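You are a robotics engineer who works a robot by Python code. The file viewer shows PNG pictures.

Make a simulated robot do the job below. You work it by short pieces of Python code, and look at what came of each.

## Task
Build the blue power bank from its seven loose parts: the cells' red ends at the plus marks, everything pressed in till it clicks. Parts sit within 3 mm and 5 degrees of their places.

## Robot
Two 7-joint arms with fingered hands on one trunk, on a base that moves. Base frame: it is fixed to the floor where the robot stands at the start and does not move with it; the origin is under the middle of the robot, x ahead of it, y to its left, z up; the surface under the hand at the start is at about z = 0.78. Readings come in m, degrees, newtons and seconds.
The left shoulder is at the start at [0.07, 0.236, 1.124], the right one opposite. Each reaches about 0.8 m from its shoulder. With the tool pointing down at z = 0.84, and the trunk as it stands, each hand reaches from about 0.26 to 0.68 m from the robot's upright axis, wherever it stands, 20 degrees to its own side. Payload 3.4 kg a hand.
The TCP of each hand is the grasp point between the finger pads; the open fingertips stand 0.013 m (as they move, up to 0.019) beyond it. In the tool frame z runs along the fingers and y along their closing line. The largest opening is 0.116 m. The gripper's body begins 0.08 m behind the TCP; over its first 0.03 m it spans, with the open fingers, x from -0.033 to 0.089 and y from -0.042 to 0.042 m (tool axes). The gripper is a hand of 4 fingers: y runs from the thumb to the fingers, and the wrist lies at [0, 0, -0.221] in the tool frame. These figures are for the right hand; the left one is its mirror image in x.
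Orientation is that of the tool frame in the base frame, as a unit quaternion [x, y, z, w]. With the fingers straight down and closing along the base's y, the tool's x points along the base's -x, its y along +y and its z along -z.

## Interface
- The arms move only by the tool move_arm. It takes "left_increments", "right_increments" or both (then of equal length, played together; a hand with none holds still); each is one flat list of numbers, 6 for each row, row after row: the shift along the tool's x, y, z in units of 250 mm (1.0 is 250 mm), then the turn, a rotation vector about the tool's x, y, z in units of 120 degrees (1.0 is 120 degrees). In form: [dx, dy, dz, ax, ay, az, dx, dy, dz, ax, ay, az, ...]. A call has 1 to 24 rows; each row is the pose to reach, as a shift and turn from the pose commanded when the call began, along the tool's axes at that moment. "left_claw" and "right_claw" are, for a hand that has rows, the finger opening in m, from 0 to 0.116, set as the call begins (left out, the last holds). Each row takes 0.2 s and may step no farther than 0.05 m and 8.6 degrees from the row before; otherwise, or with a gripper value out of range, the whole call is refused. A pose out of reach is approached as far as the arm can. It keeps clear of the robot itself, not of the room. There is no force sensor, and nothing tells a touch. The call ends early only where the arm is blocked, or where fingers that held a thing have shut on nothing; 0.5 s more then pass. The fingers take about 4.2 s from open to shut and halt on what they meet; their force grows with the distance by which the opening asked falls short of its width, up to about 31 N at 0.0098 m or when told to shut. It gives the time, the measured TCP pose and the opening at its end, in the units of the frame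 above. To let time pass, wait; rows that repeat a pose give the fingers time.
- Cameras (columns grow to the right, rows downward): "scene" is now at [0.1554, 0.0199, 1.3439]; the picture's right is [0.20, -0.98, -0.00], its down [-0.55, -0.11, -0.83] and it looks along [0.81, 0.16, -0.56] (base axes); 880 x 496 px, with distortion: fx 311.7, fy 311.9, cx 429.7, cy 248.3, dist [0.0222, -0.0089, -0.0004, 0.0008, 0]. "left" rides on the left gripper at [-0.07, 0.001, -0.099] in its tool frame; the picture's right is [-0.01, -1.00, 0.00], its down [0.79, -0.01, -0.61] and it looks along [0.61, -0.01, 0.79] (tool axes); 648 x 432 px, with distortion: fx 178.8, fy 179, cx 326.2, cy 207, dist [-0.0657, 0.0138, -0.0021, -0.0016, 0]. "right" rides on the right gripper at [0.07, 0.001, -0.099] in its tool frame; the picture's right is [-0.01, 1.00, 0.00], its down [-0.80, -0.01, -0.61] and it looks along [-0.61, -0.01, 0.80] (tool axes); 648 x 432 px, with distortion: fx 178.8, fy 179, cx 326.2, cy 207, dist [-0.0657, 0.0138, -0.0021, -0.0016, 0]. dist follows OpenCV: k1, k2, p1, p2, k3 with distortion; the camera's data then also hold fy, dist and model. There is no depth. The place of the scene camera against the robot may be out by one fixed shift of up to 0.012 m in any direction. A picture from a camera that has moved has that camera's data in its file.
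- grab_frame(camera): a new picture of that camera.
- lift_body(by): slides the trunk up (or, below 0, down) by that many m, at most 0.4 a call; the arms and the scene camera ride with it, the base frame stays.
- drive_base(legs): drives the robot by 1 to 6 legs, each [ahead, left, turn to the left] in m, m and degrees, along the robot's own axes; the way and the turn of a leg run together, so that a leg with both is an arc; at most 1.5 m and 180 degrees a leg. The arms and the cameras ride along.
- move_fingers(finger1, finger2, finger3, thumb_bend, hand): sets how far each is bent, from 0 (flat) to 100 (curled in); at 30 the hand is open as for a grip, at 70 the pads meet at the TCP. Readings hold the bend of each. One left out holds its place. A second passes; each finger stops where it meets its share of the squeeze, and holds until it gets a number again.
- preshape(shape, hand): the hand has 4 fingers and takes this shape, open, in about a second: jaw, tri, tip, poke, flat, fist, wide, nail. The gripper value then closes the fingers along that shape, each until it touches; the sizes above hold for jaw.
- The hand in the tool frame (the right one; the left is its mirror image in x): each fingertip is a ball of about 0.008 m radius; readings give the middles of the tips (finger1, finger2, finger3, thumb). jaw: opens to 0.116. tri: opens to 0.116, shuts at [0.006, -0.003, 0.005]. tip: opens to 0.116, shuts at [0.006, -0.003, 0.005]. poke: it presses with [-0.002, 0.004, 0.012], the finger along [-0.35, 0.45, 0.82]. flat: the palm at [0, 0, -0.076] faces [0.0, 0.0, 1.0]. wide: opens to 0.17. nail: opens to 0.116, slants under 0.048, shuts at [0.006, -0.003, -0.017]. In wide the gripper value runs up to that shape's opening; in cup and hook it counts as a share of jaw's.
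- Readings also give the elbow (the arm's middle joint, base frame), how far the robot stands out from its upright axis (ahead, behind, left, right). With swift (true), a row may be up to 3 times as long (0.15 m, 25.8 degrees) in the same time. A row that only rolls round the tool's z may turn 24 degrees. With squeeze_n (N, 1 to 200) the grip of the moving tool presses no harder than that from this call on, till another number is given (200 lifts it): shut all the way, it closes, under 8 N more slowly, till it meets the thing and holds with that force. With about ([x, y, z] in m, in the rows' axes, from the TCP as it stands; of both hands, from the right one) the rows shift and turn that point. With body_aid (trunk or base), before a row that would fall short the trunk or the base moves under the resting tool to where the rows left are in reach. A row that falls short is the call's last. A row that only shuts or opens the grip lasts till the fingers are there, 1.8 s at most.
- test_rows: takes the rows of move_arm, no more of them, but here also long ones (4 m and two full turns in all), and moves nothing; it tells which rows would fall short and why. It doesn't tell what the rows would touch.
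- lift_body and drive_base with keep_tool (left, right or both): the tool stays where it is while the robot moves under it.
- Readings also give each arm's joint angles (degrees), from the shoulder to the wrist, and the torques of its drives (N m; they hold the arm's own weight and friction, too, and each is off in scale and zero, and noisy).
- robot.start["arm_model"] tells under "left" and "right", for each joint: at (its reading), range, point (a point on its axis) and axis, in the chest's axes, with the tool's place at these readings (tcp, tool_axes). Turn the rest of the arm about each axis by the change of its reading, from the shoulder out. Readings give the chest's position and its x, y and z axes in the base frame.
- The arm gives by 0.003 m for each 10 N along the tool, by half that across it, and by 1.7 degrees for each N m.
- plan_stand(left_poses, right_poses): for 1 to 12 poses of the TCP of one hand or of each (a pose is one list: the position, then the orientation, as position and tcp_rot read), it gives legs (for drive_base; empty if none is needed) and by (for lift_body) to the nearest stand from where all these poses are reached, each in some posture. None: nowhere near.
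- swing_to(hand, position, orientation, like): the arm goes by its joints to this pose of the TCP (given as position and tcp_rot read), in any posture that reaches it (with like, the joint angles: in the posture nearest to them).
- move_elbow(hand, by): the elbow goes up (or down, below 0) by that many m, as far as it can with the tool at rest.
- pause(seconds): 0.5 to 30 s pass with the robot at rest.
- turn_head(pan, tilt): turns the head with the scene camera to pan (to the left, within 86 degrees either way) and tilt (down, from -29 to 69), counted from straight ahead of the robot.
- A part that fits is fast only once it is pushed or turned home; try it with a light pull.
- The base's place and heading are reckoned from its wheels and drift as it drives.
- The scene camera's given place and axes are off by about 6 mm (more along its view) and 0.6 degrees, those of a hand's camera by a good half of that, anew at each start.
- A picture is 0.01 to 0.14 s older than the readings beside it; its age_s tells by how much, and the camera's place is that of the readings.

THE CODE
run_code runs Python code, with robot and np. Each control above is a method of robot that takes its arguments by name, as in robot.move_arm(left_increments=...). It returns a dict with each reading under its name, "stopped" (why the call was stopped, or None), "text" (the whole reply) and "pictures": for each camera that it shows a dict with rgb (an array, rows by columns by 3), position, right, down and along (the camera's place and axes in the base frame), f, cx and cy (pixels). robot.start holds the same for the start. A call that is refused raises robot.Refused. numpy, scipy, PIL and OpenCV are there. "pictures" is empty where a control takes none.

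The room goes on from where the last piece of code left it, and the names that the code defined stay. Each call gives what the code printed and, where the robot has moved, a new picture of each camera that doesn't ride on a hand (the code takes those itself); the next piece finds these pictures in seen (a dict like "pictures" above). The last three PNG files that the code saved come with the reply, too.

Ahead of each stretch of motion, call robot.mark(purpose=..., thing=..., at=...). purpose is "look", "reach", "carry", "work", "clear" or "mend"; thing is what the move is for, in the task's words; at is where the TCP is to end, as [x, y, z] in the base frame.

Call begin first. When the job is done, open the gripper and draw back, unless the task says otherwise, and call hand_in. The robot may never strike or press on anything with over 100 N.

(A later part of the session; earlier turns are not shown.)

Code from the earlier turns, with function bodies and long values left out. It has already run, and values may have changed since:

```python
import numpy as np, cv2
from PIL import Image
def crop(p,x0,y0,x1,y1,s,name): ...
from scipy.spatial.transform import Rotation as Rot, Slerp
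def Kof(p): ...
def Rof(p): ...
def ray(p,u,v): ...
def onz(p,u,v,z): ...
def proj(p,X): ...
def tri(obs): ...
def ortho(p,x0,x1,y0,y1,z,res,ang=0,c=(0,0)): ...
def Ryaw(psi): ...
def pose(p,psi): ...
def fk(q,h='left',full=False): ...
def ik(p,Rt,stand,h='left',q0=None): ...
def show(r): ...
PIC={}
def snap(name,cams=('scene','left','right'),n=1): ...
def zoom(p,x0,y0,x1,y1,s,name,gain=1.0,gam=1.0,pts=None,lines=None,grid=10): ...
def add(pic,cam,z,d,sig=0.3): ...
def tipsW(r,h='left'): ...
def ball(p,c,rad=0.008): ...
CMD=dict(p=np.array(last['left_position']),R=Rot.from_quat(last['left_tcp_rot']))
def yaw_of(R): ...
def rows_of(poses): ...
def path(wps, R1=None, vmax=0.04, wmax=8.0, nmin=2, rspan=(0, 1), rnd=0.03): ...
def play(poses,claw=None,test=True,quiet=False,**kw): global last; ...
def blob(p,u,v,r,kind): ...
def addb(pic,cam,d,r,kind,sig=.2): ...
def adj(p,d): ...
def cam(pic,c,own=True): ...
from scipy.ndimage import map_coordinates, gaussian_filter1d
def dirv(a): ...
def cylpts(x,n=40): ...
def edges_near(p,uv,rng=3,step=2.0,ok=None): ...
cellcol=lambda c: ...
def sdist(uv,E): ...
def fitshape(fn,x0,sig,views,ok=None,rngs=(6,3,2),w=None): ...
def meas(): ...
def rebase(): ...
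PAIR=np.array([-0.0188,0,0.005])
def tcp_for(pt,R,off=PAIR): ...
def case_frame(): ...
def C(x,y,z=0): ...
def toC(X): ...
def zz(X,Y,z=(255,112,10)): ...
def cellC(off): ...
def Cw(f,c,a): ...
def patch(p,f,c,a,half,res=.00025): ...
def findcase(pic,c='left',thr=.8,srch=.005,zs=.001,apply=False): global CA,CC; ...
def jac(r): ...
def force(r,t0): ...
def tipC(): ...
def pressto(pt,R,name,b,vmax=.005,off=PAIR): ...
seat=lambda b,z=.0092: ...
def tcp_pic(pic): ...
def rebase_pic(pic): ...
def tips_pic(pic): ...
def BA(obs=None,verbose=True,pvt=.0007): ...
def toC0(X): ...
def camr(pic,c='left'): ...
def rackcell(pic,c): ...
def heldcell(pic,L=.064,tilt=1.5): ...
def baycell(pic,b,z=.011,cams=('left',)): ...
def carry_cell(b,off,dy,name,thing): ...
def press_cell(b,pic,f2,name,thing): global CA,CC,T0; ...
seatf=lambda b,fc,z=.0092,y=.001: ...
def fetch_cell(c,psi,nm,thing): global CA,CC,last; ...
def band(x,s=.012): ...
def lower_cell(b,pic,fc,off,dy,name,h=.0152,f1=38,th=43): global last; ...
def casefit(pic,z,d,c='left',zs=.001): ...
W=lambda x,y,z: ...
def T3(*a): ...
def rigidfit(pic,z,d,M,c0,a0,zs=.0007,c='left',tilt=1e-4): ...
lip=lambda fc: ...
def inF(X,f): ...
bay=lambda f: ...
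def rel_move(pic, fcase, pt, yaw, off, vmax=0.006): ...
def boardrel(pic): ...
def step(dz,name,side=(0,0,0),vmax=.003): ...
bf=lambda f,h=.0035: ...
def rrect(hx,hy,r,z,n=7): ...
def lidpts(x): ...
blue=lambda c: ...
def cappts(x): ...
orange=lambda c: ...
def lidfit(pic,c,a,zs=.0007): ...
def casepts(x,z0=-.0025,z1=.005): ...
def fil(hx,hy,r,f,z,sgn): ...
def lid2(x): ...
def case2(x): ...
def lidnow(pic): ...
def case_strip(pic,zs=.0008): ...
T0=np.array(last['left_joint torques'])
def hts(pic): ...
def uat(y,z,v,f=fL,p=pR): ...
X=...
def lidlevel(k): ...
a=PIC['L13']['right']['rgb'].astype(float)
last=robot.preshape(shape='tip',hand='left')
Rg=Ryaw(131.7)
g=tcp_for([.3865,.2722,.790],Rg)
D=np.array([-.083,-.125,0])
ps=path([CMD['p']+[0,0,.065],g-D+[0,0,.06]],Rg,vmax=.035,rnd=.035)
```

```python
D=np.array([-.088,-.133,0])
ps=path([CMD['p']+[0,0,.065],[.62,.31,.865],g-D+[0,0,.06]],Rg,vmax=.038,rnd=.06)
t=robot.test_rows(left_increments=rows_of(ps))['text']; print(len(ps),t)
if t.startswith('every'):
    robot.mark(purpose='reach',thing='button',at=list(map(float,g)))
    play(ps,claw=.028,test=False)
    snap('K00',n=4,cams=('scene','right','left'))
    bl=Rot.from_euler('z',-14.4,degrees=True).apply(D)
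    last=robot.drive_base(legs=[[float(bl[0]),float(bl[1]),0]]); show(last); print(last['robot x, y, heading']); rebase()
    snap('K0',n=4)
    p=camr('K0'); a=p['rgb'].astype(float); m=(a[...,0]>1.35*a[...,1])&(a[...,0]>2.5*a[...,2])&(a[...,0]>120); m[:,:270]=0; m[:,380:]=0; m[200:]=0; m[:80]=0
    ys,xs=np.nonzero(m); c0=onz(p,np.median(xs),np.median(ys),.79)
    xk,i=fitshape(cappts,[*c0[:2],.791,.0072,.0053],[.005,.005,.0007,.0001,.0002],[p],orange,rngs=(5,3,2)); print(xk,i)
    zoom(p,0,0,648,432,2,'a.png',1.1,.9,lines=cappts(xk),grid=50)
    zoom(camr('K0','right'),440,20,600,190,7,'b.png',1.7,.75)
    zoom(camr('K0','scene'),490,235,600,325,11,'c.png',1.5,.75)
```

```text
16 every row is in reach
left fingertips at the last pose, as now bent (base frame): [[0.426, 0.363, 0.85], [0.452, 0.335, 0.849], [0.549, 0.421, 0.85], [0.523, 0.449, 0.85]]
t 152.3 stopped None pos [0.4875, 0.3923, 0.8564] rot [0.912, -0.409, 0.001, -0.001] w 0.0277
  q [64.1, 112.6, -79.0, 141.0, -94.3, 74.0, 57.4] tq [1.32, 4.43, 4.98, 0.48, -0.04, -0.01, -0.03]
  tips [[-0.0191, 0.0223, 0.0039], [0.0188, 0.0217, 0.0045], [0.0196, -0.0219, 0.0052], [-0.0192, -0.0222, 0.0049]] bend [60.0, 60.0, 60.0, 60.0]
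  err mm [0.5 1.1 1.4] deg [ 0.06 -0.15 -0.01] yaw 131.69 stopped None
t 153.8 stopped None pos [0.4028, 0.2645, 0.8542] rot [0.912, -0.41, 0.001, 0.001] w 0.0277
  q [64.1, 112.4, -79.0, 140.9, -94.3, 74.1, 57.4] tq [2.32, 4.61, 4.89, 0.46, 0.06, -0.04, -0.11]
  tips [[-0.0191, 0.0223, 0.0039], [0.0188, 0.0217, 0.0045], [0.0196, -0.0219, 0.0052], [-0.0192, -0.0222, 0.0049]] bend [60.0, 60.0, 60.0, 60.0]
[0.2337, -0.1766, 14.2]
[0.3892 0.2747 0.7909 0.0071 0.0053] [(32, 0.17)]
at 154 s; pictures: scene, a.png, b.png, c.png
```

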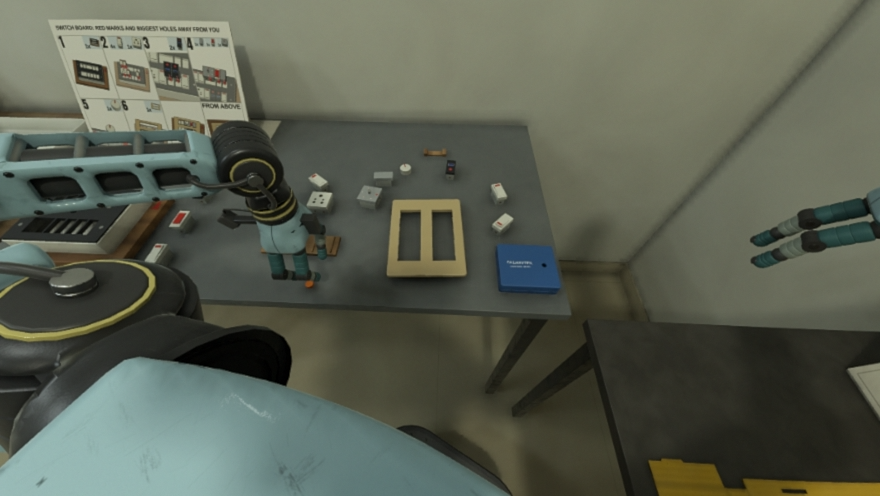

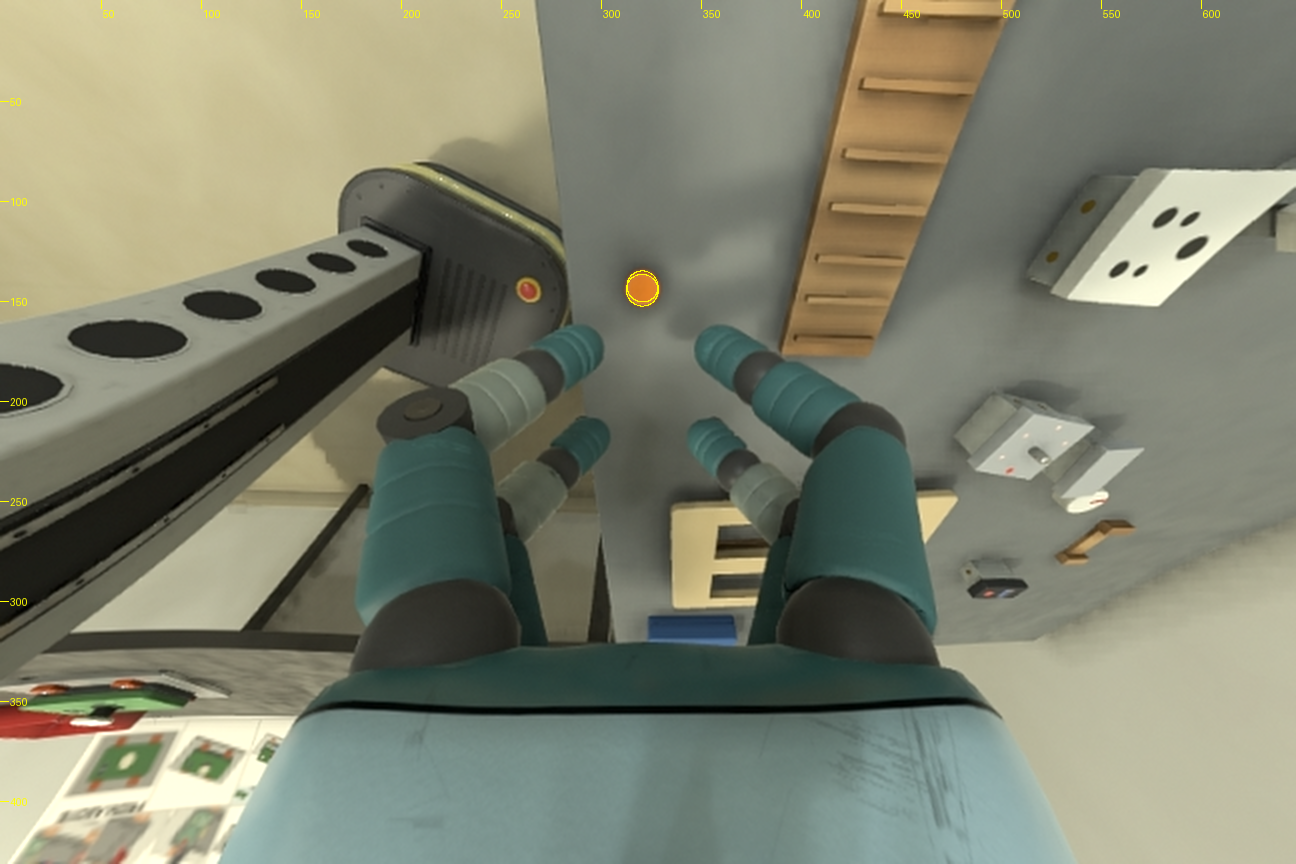

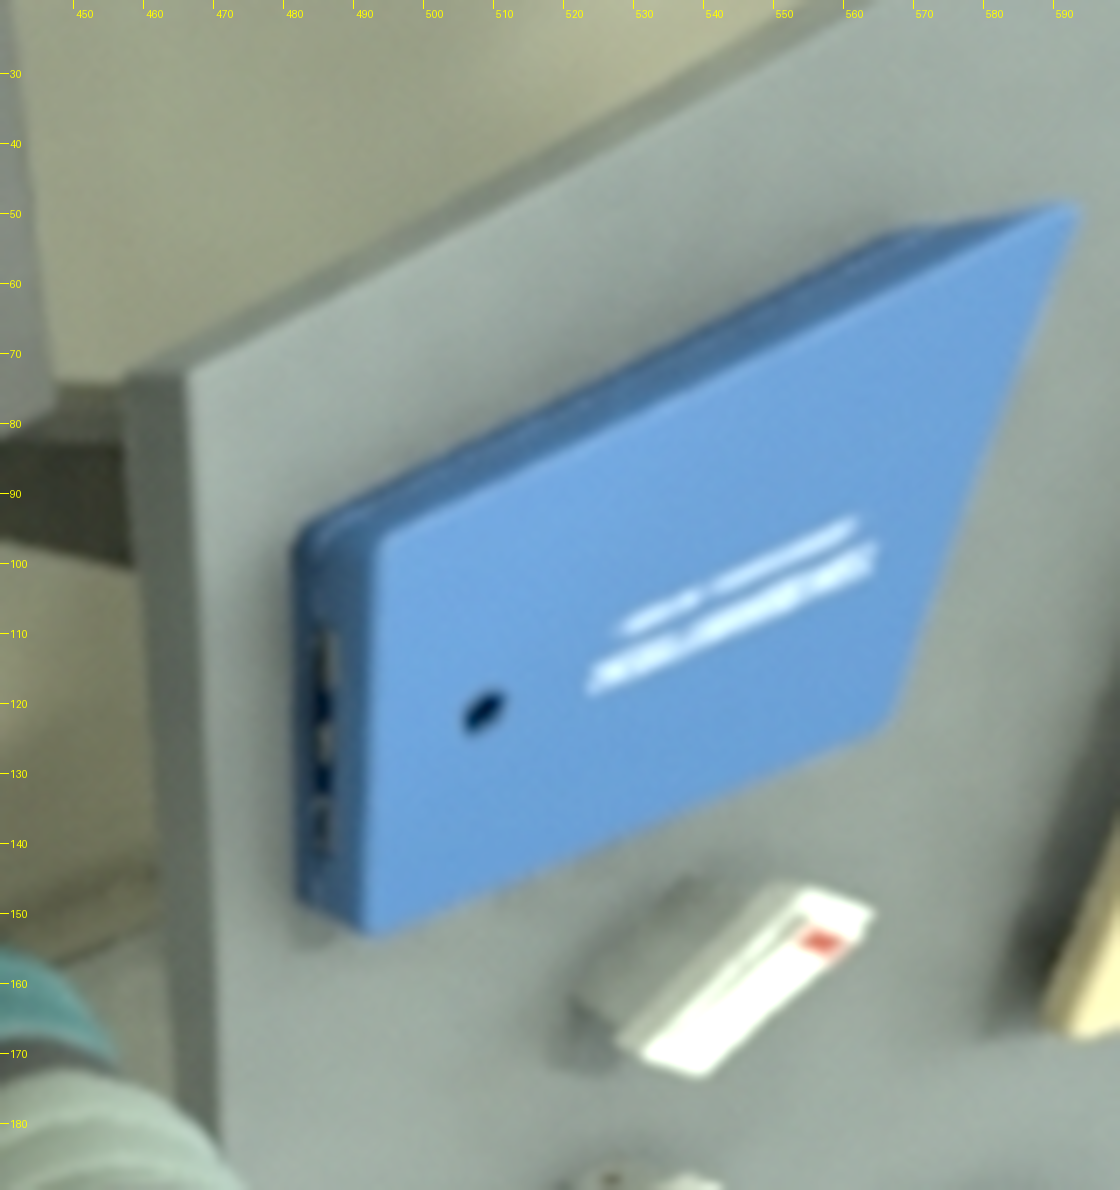

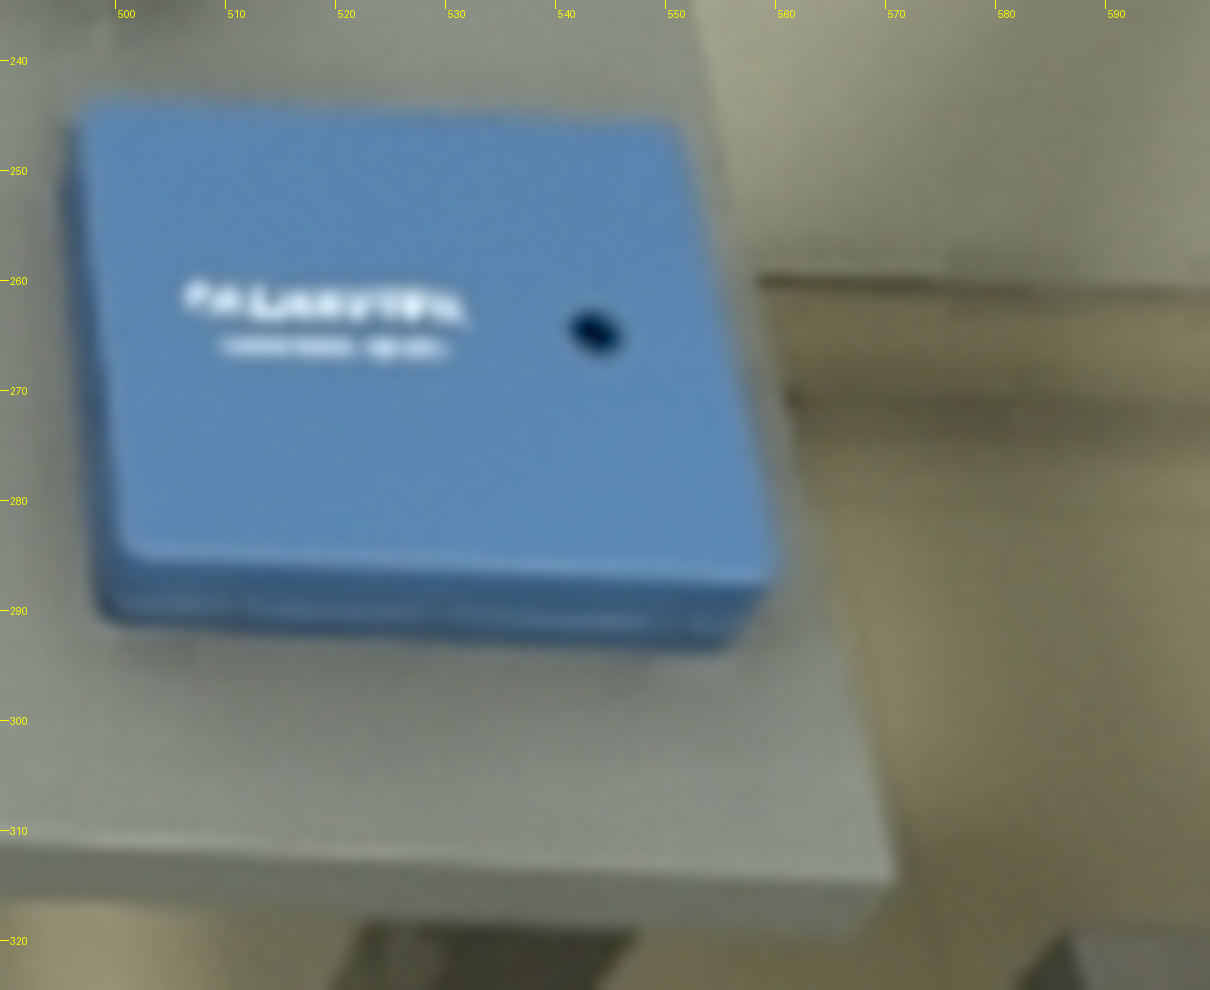

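```python
p=camr('K0','left')
Image.fromarray(p['rgb']).resize((1296,864),Image.LANCZOS).save('a.png')
u,v=proj(p,np.array([xk[:3]]))[0]; print(u,v)
zoom(p,int(u)-60,int(v)-60,int(u)+60,int(v)+40,8,'b.png',lines=cappts(xk))
Image.fromarray(PIC['K0']['scene']['rgb']).resize((1760,992),Image.LANCZOS).save('c.png')
print(tips_pic('K0')); show(last); print(PAIR)
```

```text
320.65053562891933 144.81226941026785
[[0.3744 0.2639 0.85  ]
 [0.3999 0.2359 0.8494]
 [0.4331 0.2642 0.8487]
 [0.4076 0.2935 0.8489]]
t 153.8 stopped None pos [0.4028, 0.2645, 0.8542] rot [0.912, -0.41, 0.001, 0.001] w 0.0277
  q [64.1, 112.4, -79.0, 140.9, -94.3, 74.1, 57.4] tq [2.32, 4.61, 4.89, 0.46, 0.06, -0.04, -0.11]
  tips [[-0.0191, 0.0223, 0.0039], [0.0188, 0.0217, 0.0045], [0.0196, -0.0219, 0.0052], [-0.0192, -0.0222, 0.0049]] bend [60.0, 60.0, 60.0, 60.0]
[-0.0188  0.      0.005 ]
at 154 s; pictures: a.png, b.png, c.png
```

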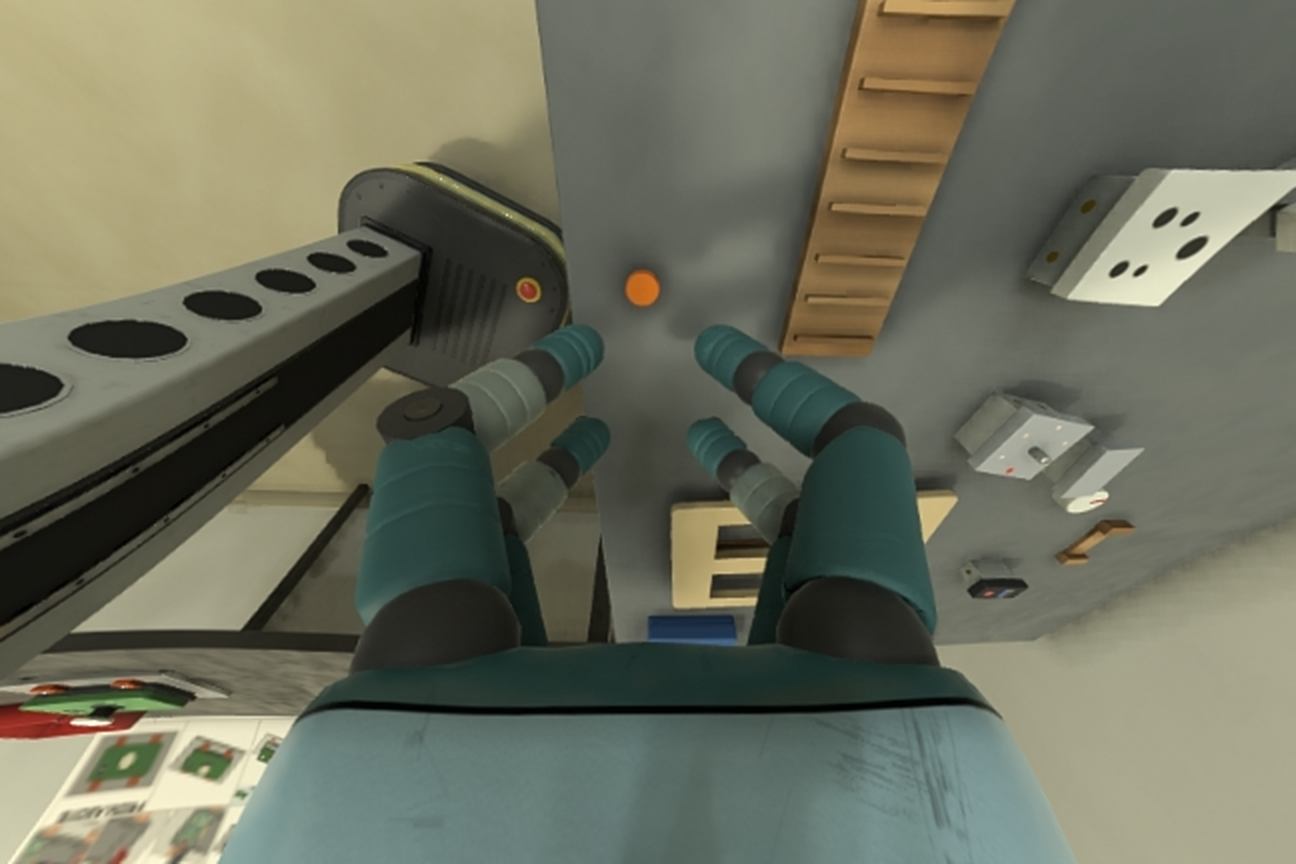

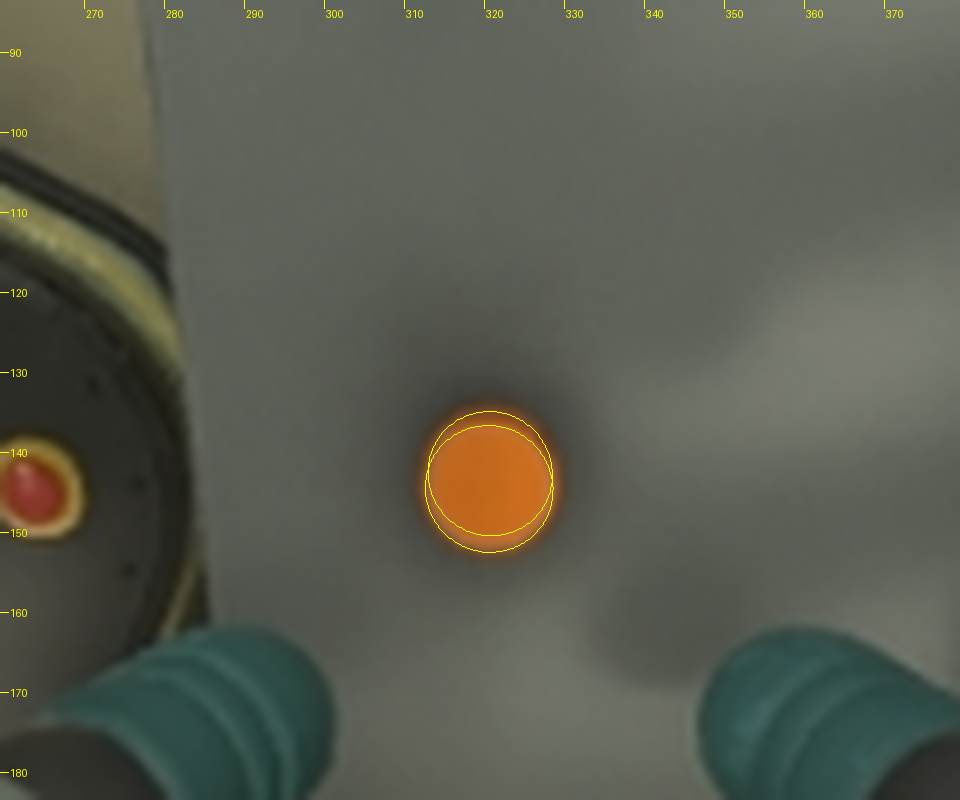

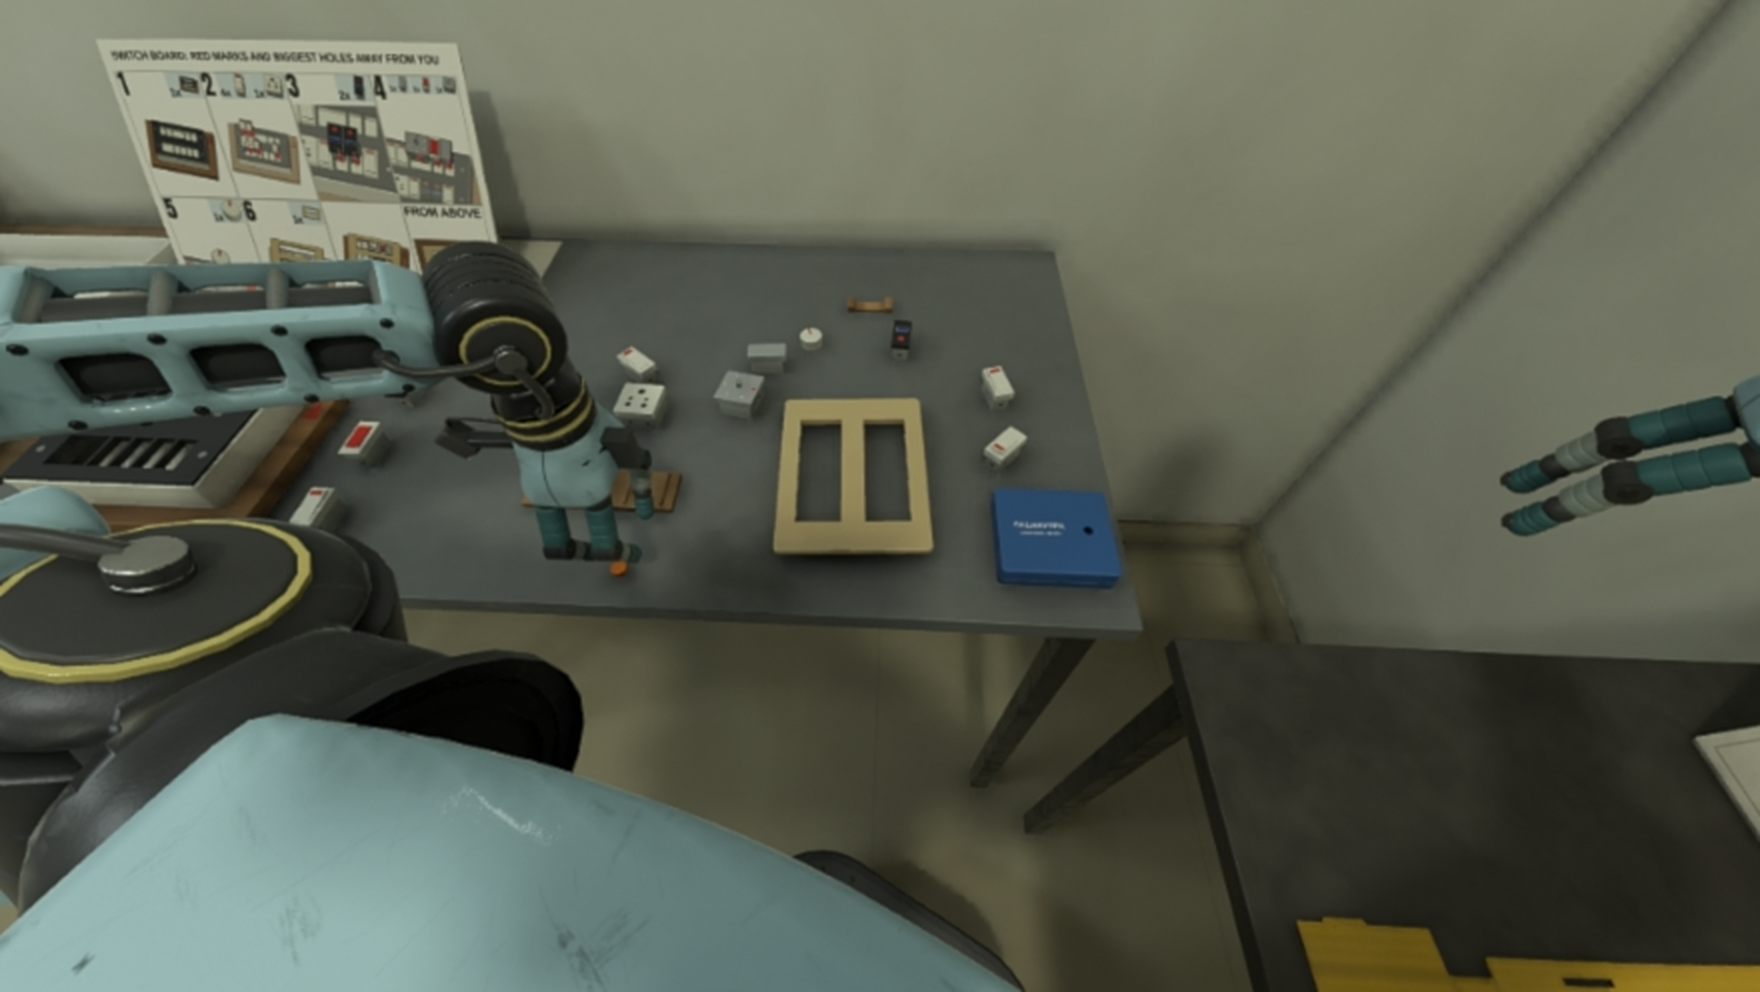

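```python
rebase_pic('K0'); RK=Ryaw(131.7)
tg=tcp_for([xk[0],xk[1],0.7912],RK); print(tg,CMD['p'])
robot.mark(purpose='reach',thing='button',at=[float(a) for a in tg])
T0=np.array(last['left_joint torques'])
play(path([tg+[0,0,0.025],tg],RK,vmax=0.02),test=False)
print(force(last,T0))
snap('K1',n=3)
p=camr('K1','left')
xk1,info=fitshape(cappts,xk,[.003,.003,.001,.0002,.0004],[p],ok=orange); print(xk1,info)
tp=tips_pic('K1'); print(tp); P,R=tcp_pic('K1'); print('cap in tool',R.inv().apply(xk1[:3]-P))
u,v=proj(p,np.array([xk1[:3]]))[0]
zoom(p,int(u)-70,int(v)-45,int(u)+70,int(v)+45,8,'b.png',lines=cappts(xk1)+[ball(p,tp[0]),ball(p,tp[3])])
ps=camr('K1','scene'); u,v=proj(ps,np.array([xk1[:3]]))[0]
zoom(ps,int(u)-35,int(v)-35,int(u)+35,int(v)+25,14,'c.png',gain=1.3)
```

```text
[0.4017 0.2606 0.7962] [0.4037 0.2644 0.8539]
t 155.3 stopped None pos [0.3997, 0.2589, 0.7968] rot [0.912, -0.41, 0.001, 0.0] w 0.0277
  q [57.6, 107.4, -86.1, 138.0, -104.7, 64.9, 61.6] tq [1.9, 4.53, 4.67, 0.87, -0.14, -0.04, -0.05]
  tips [[-0.0191, 0.0223, 0.0039], [0.0188, 0.0217, 0.0045], [0.0196, -0.0219, 0.0052], [-0.0192, -0.0222, 0.0049]] bend [60.0, 60.0, 60.0, 60.0]
  err mm [-2.  -1.7  0.6] deg [-0.05 -0.1  -0.11] yaw 131.59 stopped None
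(array([-0.2, -0.3,  1. ]), 0.7)
[0.3871 0.2745 0.791  0.0072 0.0053] [(47, 0.02)]
[[0.3698 0.2586 0.7934]
 [0.3953 0.2306 0.7929]
 [0.4285 0.2589 0.7922]
 [0.403  0.2881 0.7925]]
cap in tool [-0.0195 -0.0013  0.0064]
at 155 s; pictures: scene, b.png, c.png
```

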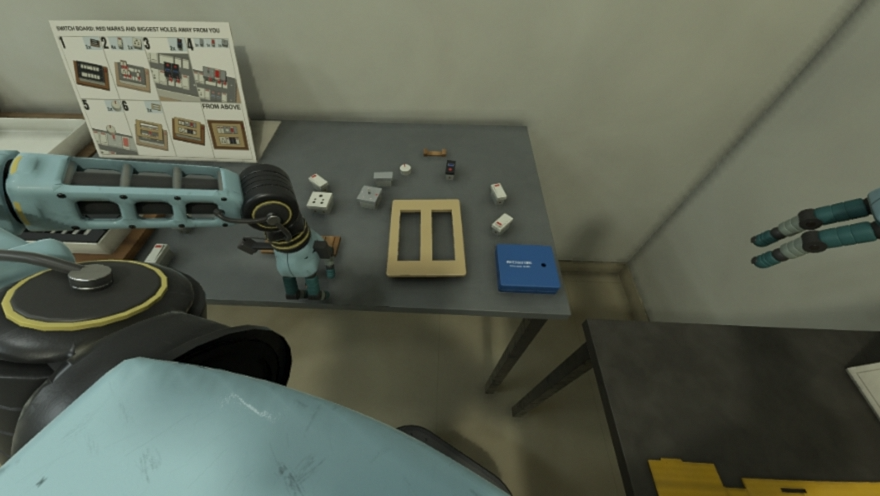

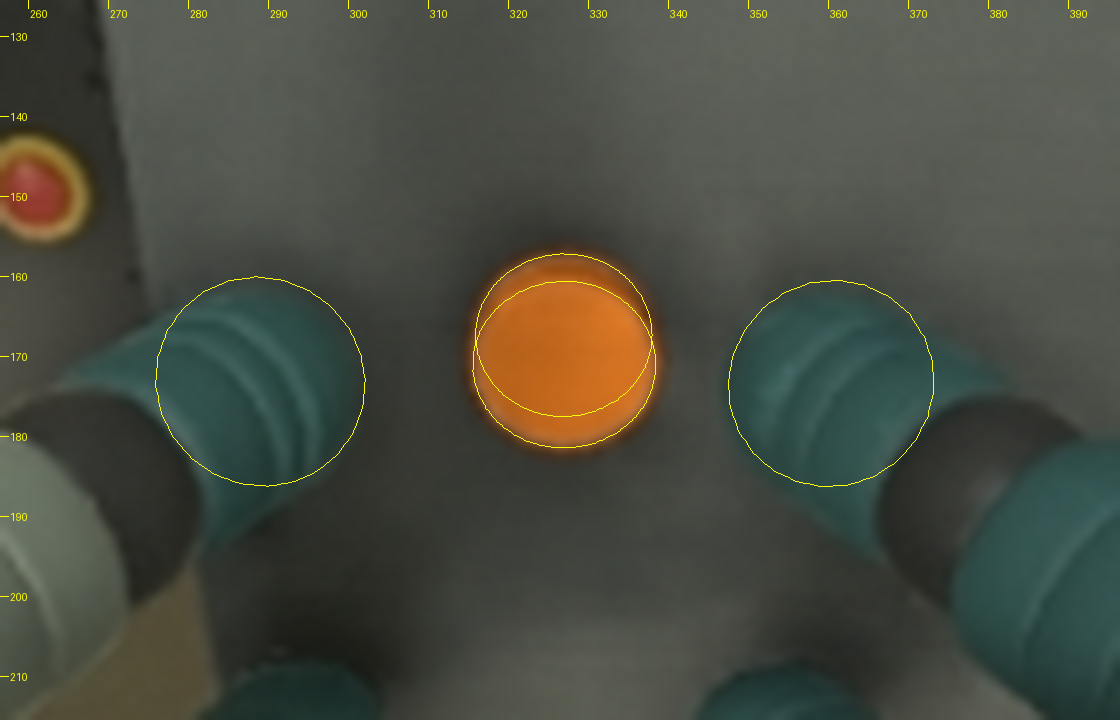

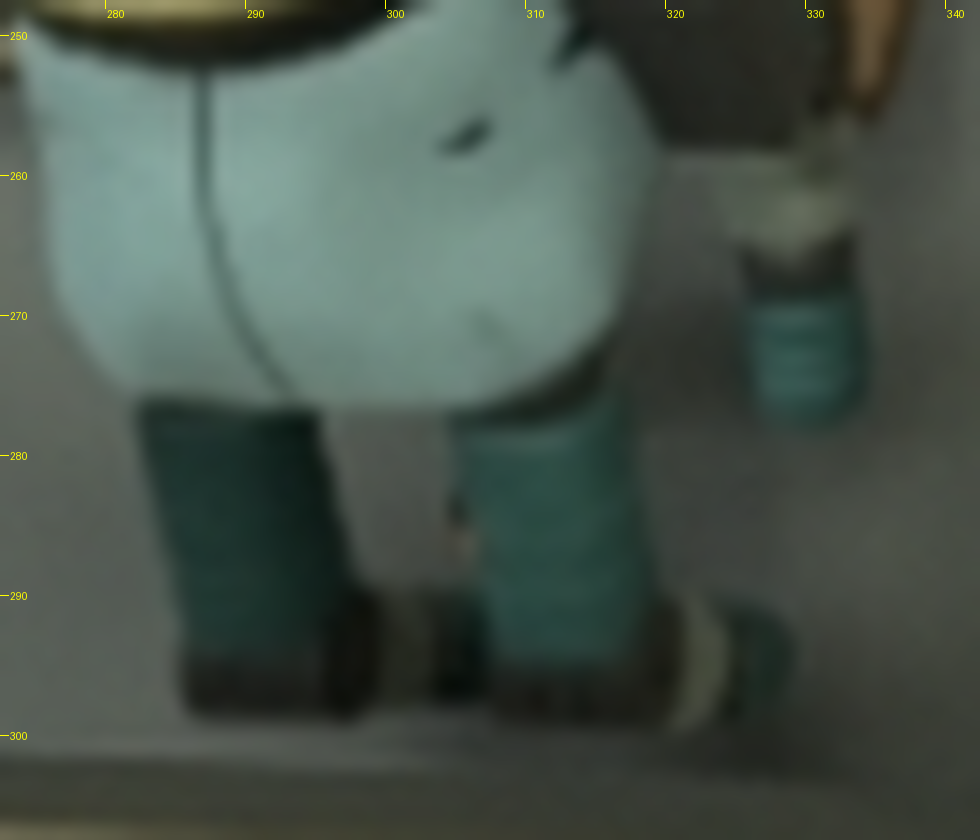

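```python
rebase_pic('K1')
d=RK.apply([-0.0008,-0.0018,0.0030])
T0=np.array(last['left_joint torques'])
play(path([CMD['p']+d],RK,vmax=0.004),test=False)
print(force(last,T0))
snap('K2',n=3)
p=camr('K2','left')
xk2,info=fitshape(cappts,xk1,[.003,.003,.001,.0002,.0004],[p],ok=orange); print(xk2,info)
tp=tips_pic('K2'); print(tp); P,R=tcp_pic('K2'); print('cap in tool',R.inv().apply(xk2[:3]-P))
for nm in ['K0','K1','K2']:
    pp=camr(nm,'left'); x,info=fitshape(cappts,[xk2[0],xk2[1],0.791,0.0072,0.0053],[.005,.005,.01,1e-6,1e-6],[pp],ok=orange); P,R=tcp_pic(nm); print(nm,x,info,R.inv().apply(x[:3]-P))
u,v=proj(p,np.array([xk2[:3]]))[0]
zoom(p,int(u)-70,int(v)-45,int(u)+70,int(v)+45,8,'b.png',gain=1.4)
pr=camr('K2','right'); u,v=proj(pr,np.array([xk2[:3]]))[0]; print(u,v)
zoom(pr,int(u)-35,int(v)-35,int(u)+35,int(v)+25,14,'c.png',gain=1.3)
```

```text
t 156.1 stopped None pos [0.4008, 0.2605, 0.7941] rot [0.912, -0.41, 0.001, 0.0] w 0.0277
  q [57.5, 107.0, -86.2, 137.4, -104.9, 64.6, 61.4] tq [1.95, 4.46, 4.59, 0.61, -0.09, 0.02, -0.06]
  tips [[-0.0191, 0.0223, 0.0039], [0.0188, 0.0217, 0.0045], [0.0196, -0.0219, 0.0052], [-0.0192, -0.0222, 0.0049]] bend [60.0, 60.0, 60.0, 60.0]
  err mm [ 0.9 -0.3 -0.3] deg [-0.05 -0.1  -0.11] yaw 131.59 stopped None
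(array([ 0.2, -0.1,  0.2]), 0.5)
[0.3883 0.2743 0.791  0.0072 0.0053] [(48, 0.02)]
[[0.3716 0.2601 0.7901]
 [0.3972 0.2322 0.7896]
 [0.4304 0.2605 0.7891]
 [0.4049 0.2897 0.7893]]
cap in tool [-0.0187  0.0005  0.0032]
K0 [0.3897 0.2739 0.7882 0.0072 0.0053] [(32, 0.21)] [-0.0165  0.0041  0.0656]
K1 [0.387  0.2746 0.7914 0.0072 0.0053] [(48, 0.06)] [-0.0197 -0.0012  0.0059]
K2 [0.3883 0.2743 0.7909 0.0072 0.0053] [(48, 0.03)] [-0.0187  0.0004  0.0032]
19182.002721642515 -9672.736808039099
Traceback (most recent call last):
  File "code81", line 15, in <module>
    zoom(pr,int(u)-35,int(v)-35,int(u)+35,int(v)+25,14,'c.png',gain=1.3)
    ~~~~^^^^^^^^^^^^^^^^^^^^^^^^^^^^^^^^^^^^^^^^^^^^^^^^^^^^^^^^^^^^^^^^
  File "code8", line 5, in zoom
    a=cv2.resize(a,None,fx=s,fy=s,interpolation=cv2.INTER_LANCZOS4)
cv2.error: OpenCV(4.12.0) /io/opencv/modules/imgproc/src/resize.cpp:4208: error: (-215:Assertion failed) !ssize.empty() in function 'resize'
at 156 s; pictures: scene, b.png
```

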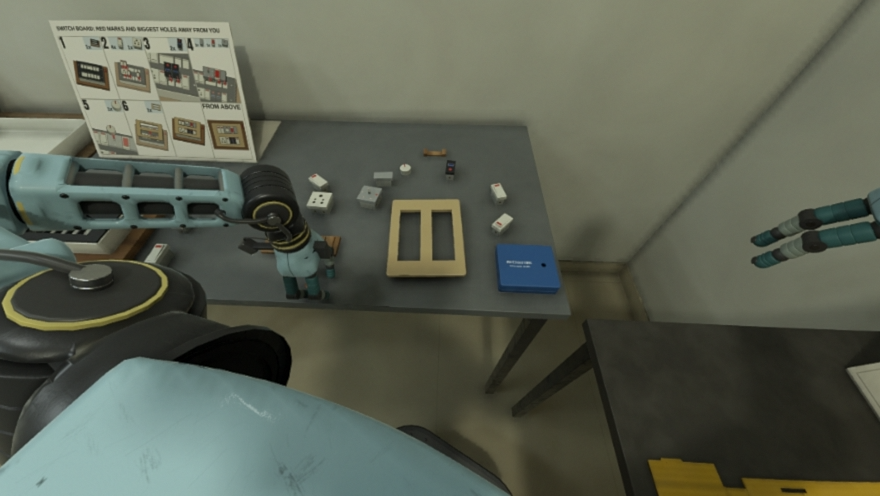

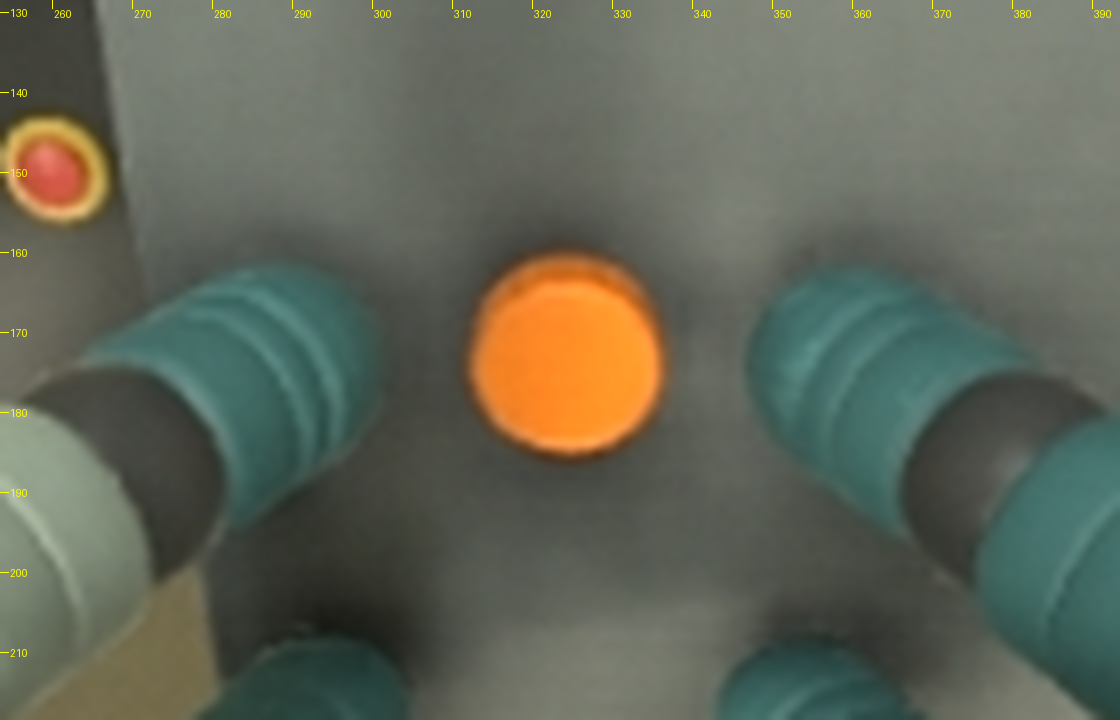

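```python
play([(CMD['p'],CMD['R'])]*2,claw=0.0,test=False,squeeze_n=9)
snap('K3',n=3,cams=('left','scene'))
p=camr('K3','left')
x,info=fitshape(cappts,[xk2[0],xk2[1],0.791,0.0072,0.0053],[.005,.005,.01,1e-6,1e-6],[p],ok=orange); P,R=tcp_pic('K3'); print(x,info,R.inv().apply(x[:3]-P))
zoom(p,254,129,394,219,8,'b.png',gain=1.4)
print(force(last,T0))
```

```text
t 157.7 stopped None pos [0.4009, 0.2605, 0.7941] rot [0.912, -0.41, 0.001, -0.002] w 0.0062
  q [57.5, 107.0, -86.2, 137.4, -104.9, 64.6, 61.5] tq [2.45, 4.79, 4.93, 0.85, -0.06, 0.04, -0.07]
  tips [[-0.0193, 0.0148, 0.0037], [0.019, 0.0056, 0.0036], [0.0197, -0.0059, 0.0029], [-0.0194, -0.0099, 0.0041]] bend [65.0, 71.0, 71.0, 67.0]
  err mm [ 1.  -0.3 -0.3] deg [ 0.16 -0.2  -0.11] yaw 131.59 stopped None
[0.387  0.2729 0.7912 0.0072 0.0053] [(30, 0.18)] [-0.0186  0.0024  0.0029]
(array([ 0.4,  0.1, -1.9]), -1.4)
at 158 s; pictures: scene, b.png
```

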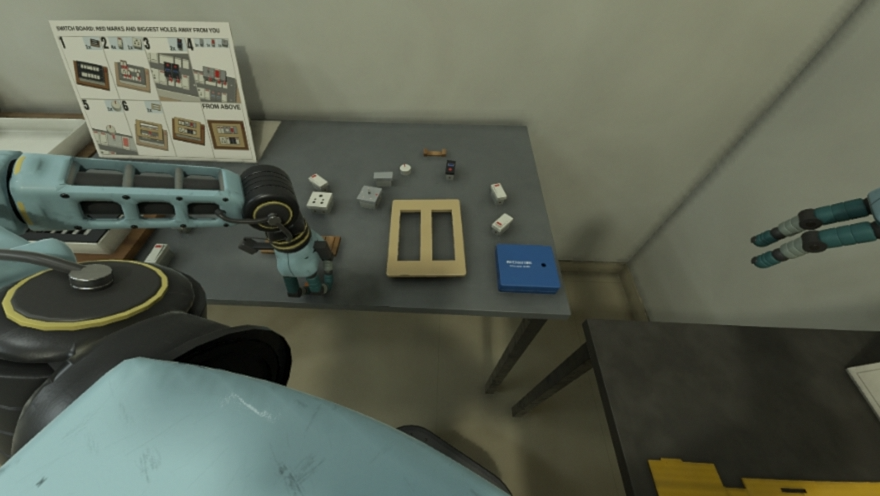

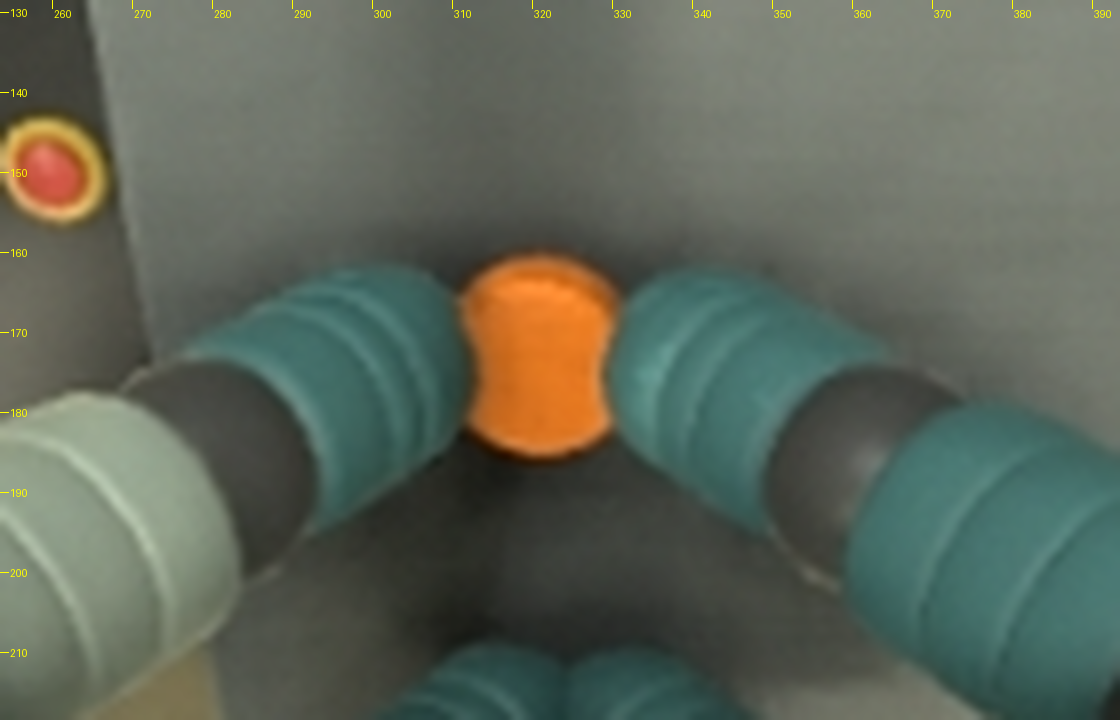

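```python
ps=camr('K3','scene'); print(blob(ps,543.6,264.7,4,'dark'))
Hs=onz(ps,543.6,264.7,0.8052); pr=camr('K2','right'); Hr=onz(pr,508.7,121.2,0.8052); print(Hs,Hr,C(0,-0.0458,0.022))
H0=np.array([0.7245,-0.024,0.8052])
KO=np.array([-0.0186,0.0024,0.0029])  # cap top centre in the tool frame
robot.mark(purpose='carry',thing='button',at=[float(a) for a in tcp_for(H0+[0,0,0.009],RK,KO)])
play(path([CMD['p']+[0,0,0.025]],RK,vmax=0.008),test=False)
snap('K4',n=3,cams=('left','scene'))
p=camr('K4','left'); P,R=tcp_pic('K4')
x,info=fitshape(cappts,[*(P+R.apply(KO)),0.0072,0.0053],[.005,.005,.01,1e-6,1e-6],[p],ok=orange);  print(x,info,R.inv().apply(x[:3]-P))
zoom(p,254,129,394,219,8,'b.png',gain=1.4)
```

```text
(np.float64(543.1116352201258), np.float64(264.58962264150944), 10.305555555555555)
[ 0.726  -0.0261  0.8052] [ 0.723  -0.0229  0.8052] [ 0.7228 -0.0253  0.8053]
t 159.1 stopped None pos [0.4008, 0.2593, 0.82] rot [0.914, -0.406, 0.001, -0.001] w 0.0062
  q [59.3, 109.7, -82.7, 139.5, -100.6, 68.0, 60.3] tq [2.65, 4.96, 5.21, 0.6, 0.01, 0.13, -0.11]
  tips [[-0.0193, 0.0148, 0.0037], [0.019, 0.0056, 0.0036], [0.0197, -0.0059, 0.0029], [-0.0194, -0.0099, 0.0041]] bend [65.0, 71.0, 71.0, 67.0]
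  err mm [ 0.9 -1.5  0.6] deg [ 0.06 -0.15  0.4 ] yaw 132.1 stopped None
[0.3857 0.2704 0.8131 0.0072 0.0053] [(34, 0.31)] [-0.0176  0.0026  0.0051]
at 159 s; pictures: scene, b.png
```

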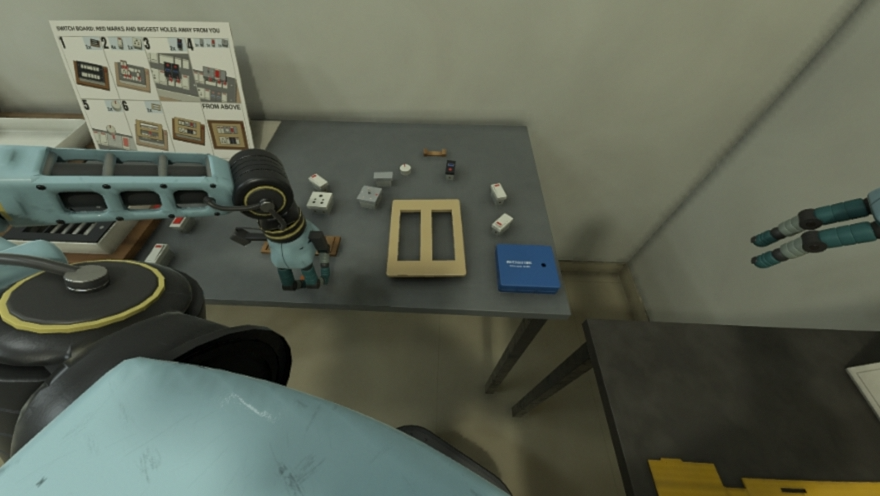

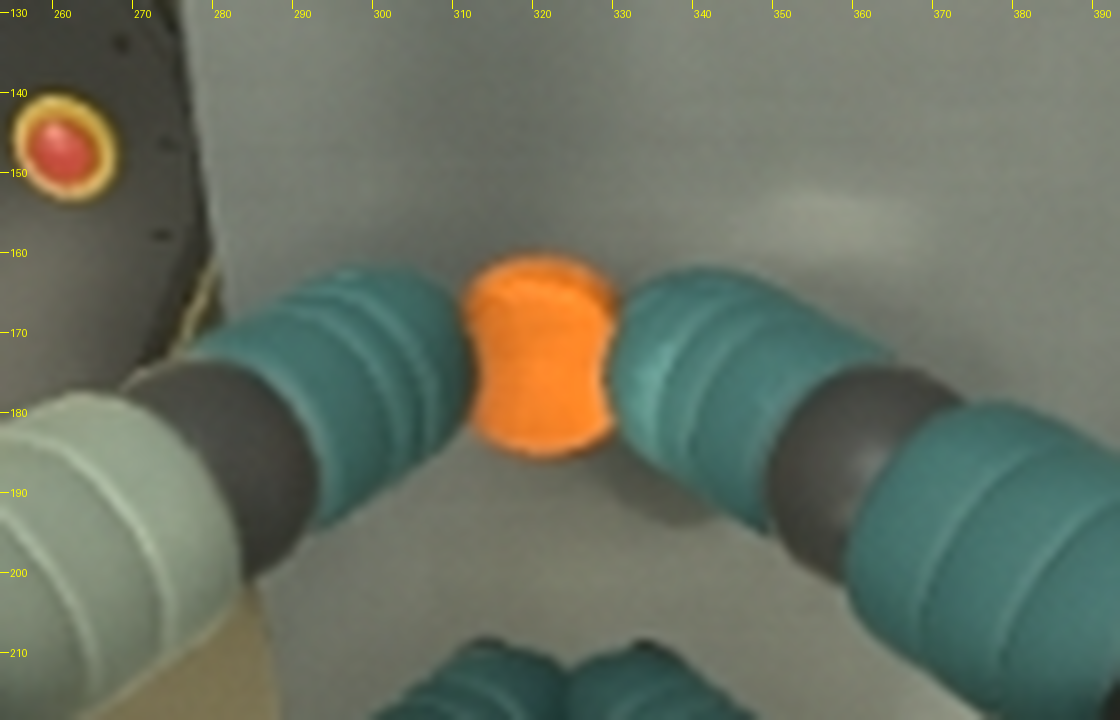

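```python
rebase()
hov=tcp_for([H0[0],H0[1],0.845],RK,KO); print(hov)
ps_=path([CMD['p']+[0.004,0,0.035],[0.54,0.17,0.866],hov+[-0.01,0.012,0.012],hov],RK,vmax=0.035,rnd=0.08)
print(len(ps_)); print(np.array([a for a,b in ps_]))
print(robot.test_rows(left_increments=rows_of(ps_))['text'])
print(last['right_position'],last['left_elbow'] if 'left_elbow' in last else [k for k in last])
```

```text
[ 0.7387 -0.0363  0.8479]
16
[[ 0.4027  0.2593  0.8362]
 [ 0.4245  0.246   0.8531]
 [ 0.4515  0.2284  0.8583]
 [ 0.4786  0.2105  0.861 ]
 [ 0.5052  0.1917  0.8628]
 [ 0.531   0.1718  0.864 ]
 [ 0.5559  0.1507  0.8646]
 [ 0.5798  0.1285  0.8645]
 [ 0.6028  0.1053  0.864 ]
 [ 0.6255  0.0819  0.8632]
 [ 0.6483  0.0585  0.8625]
 [ 0.671   0.0351  0.8618]
 [ 0.6937  0.0117  0.8608]
 [ 0.7163 -0.0117  0.8588]
 [ 0.7327 -0.0292  0.8546]
 [ 0.7387 -0.0363  0.8479]]
every row is in reach
left fingertips at the last pose, as now bent (base frame): [[0.714, -0.032, 0.843], [0.747, -0.054, 0.843], [0.755, -0.047, 0.844], [0.733, -0.016, 0.843]]
[0.8037, -0.2987, 0.9962] [0.1207, 0.3188, 1.1592]
at 159 s; pictures: scene
```

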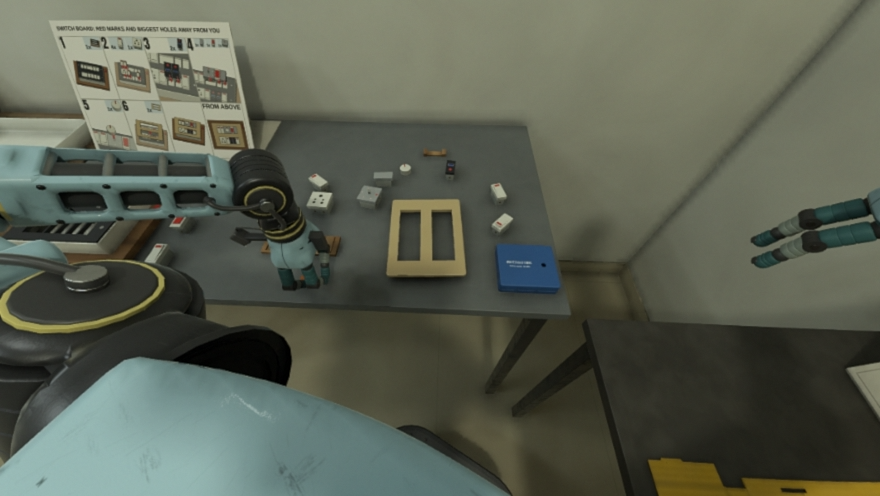

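```python
play(ps_,test=False)
snap('K5',n=3)
p=camr('K5','left'); P,R=tcp_pic('K5')
Image.fromarray(p['rgb']).resize((1296,864),Image.LANCZOS).save('a.png')
zoom(p,254,109,394,209,8,'b.png',gain=1.4,pts=np.array([H0]))
pr=camr('K5','right'); u,v=proj(pr,np.array([H0]))[0]; print(u,v)
zoom(pr,int(u)-45,int(v)-40,int(u)+45,int(v)+40,12,'c.png',gain=1.3)
```

```text
t 163.6 stopped None pos [0.7373, -0.0362, 0.8476] rot [0.912, -0.41, -0.002, -0.003] w 0.0058
  q [76.1, 9.2, -79.2, 69.6, -106.2, 93.2, 86.0] tq [13.6, -0.21, 5.71, 1.57, -0.07, -0.05, -0.11]
  tips [[-0.019, 0.0137, 0.0038], [0.019, 0.0056, 0.0036], [0.0197, -0.0059, 0.0029], [-0.0187, -0.0117, 0.0038]] bend [66.0, 71.0, 71.0, 67.0]
  err mm [-1.4  0.1 -0.3] deg [ 0.41  0.07 -0.11] yaw 131.59 stopped None
510.5280391746271 121.99472040467302
at 164 s; pictures: scene, a.png, b.png, c.png
```

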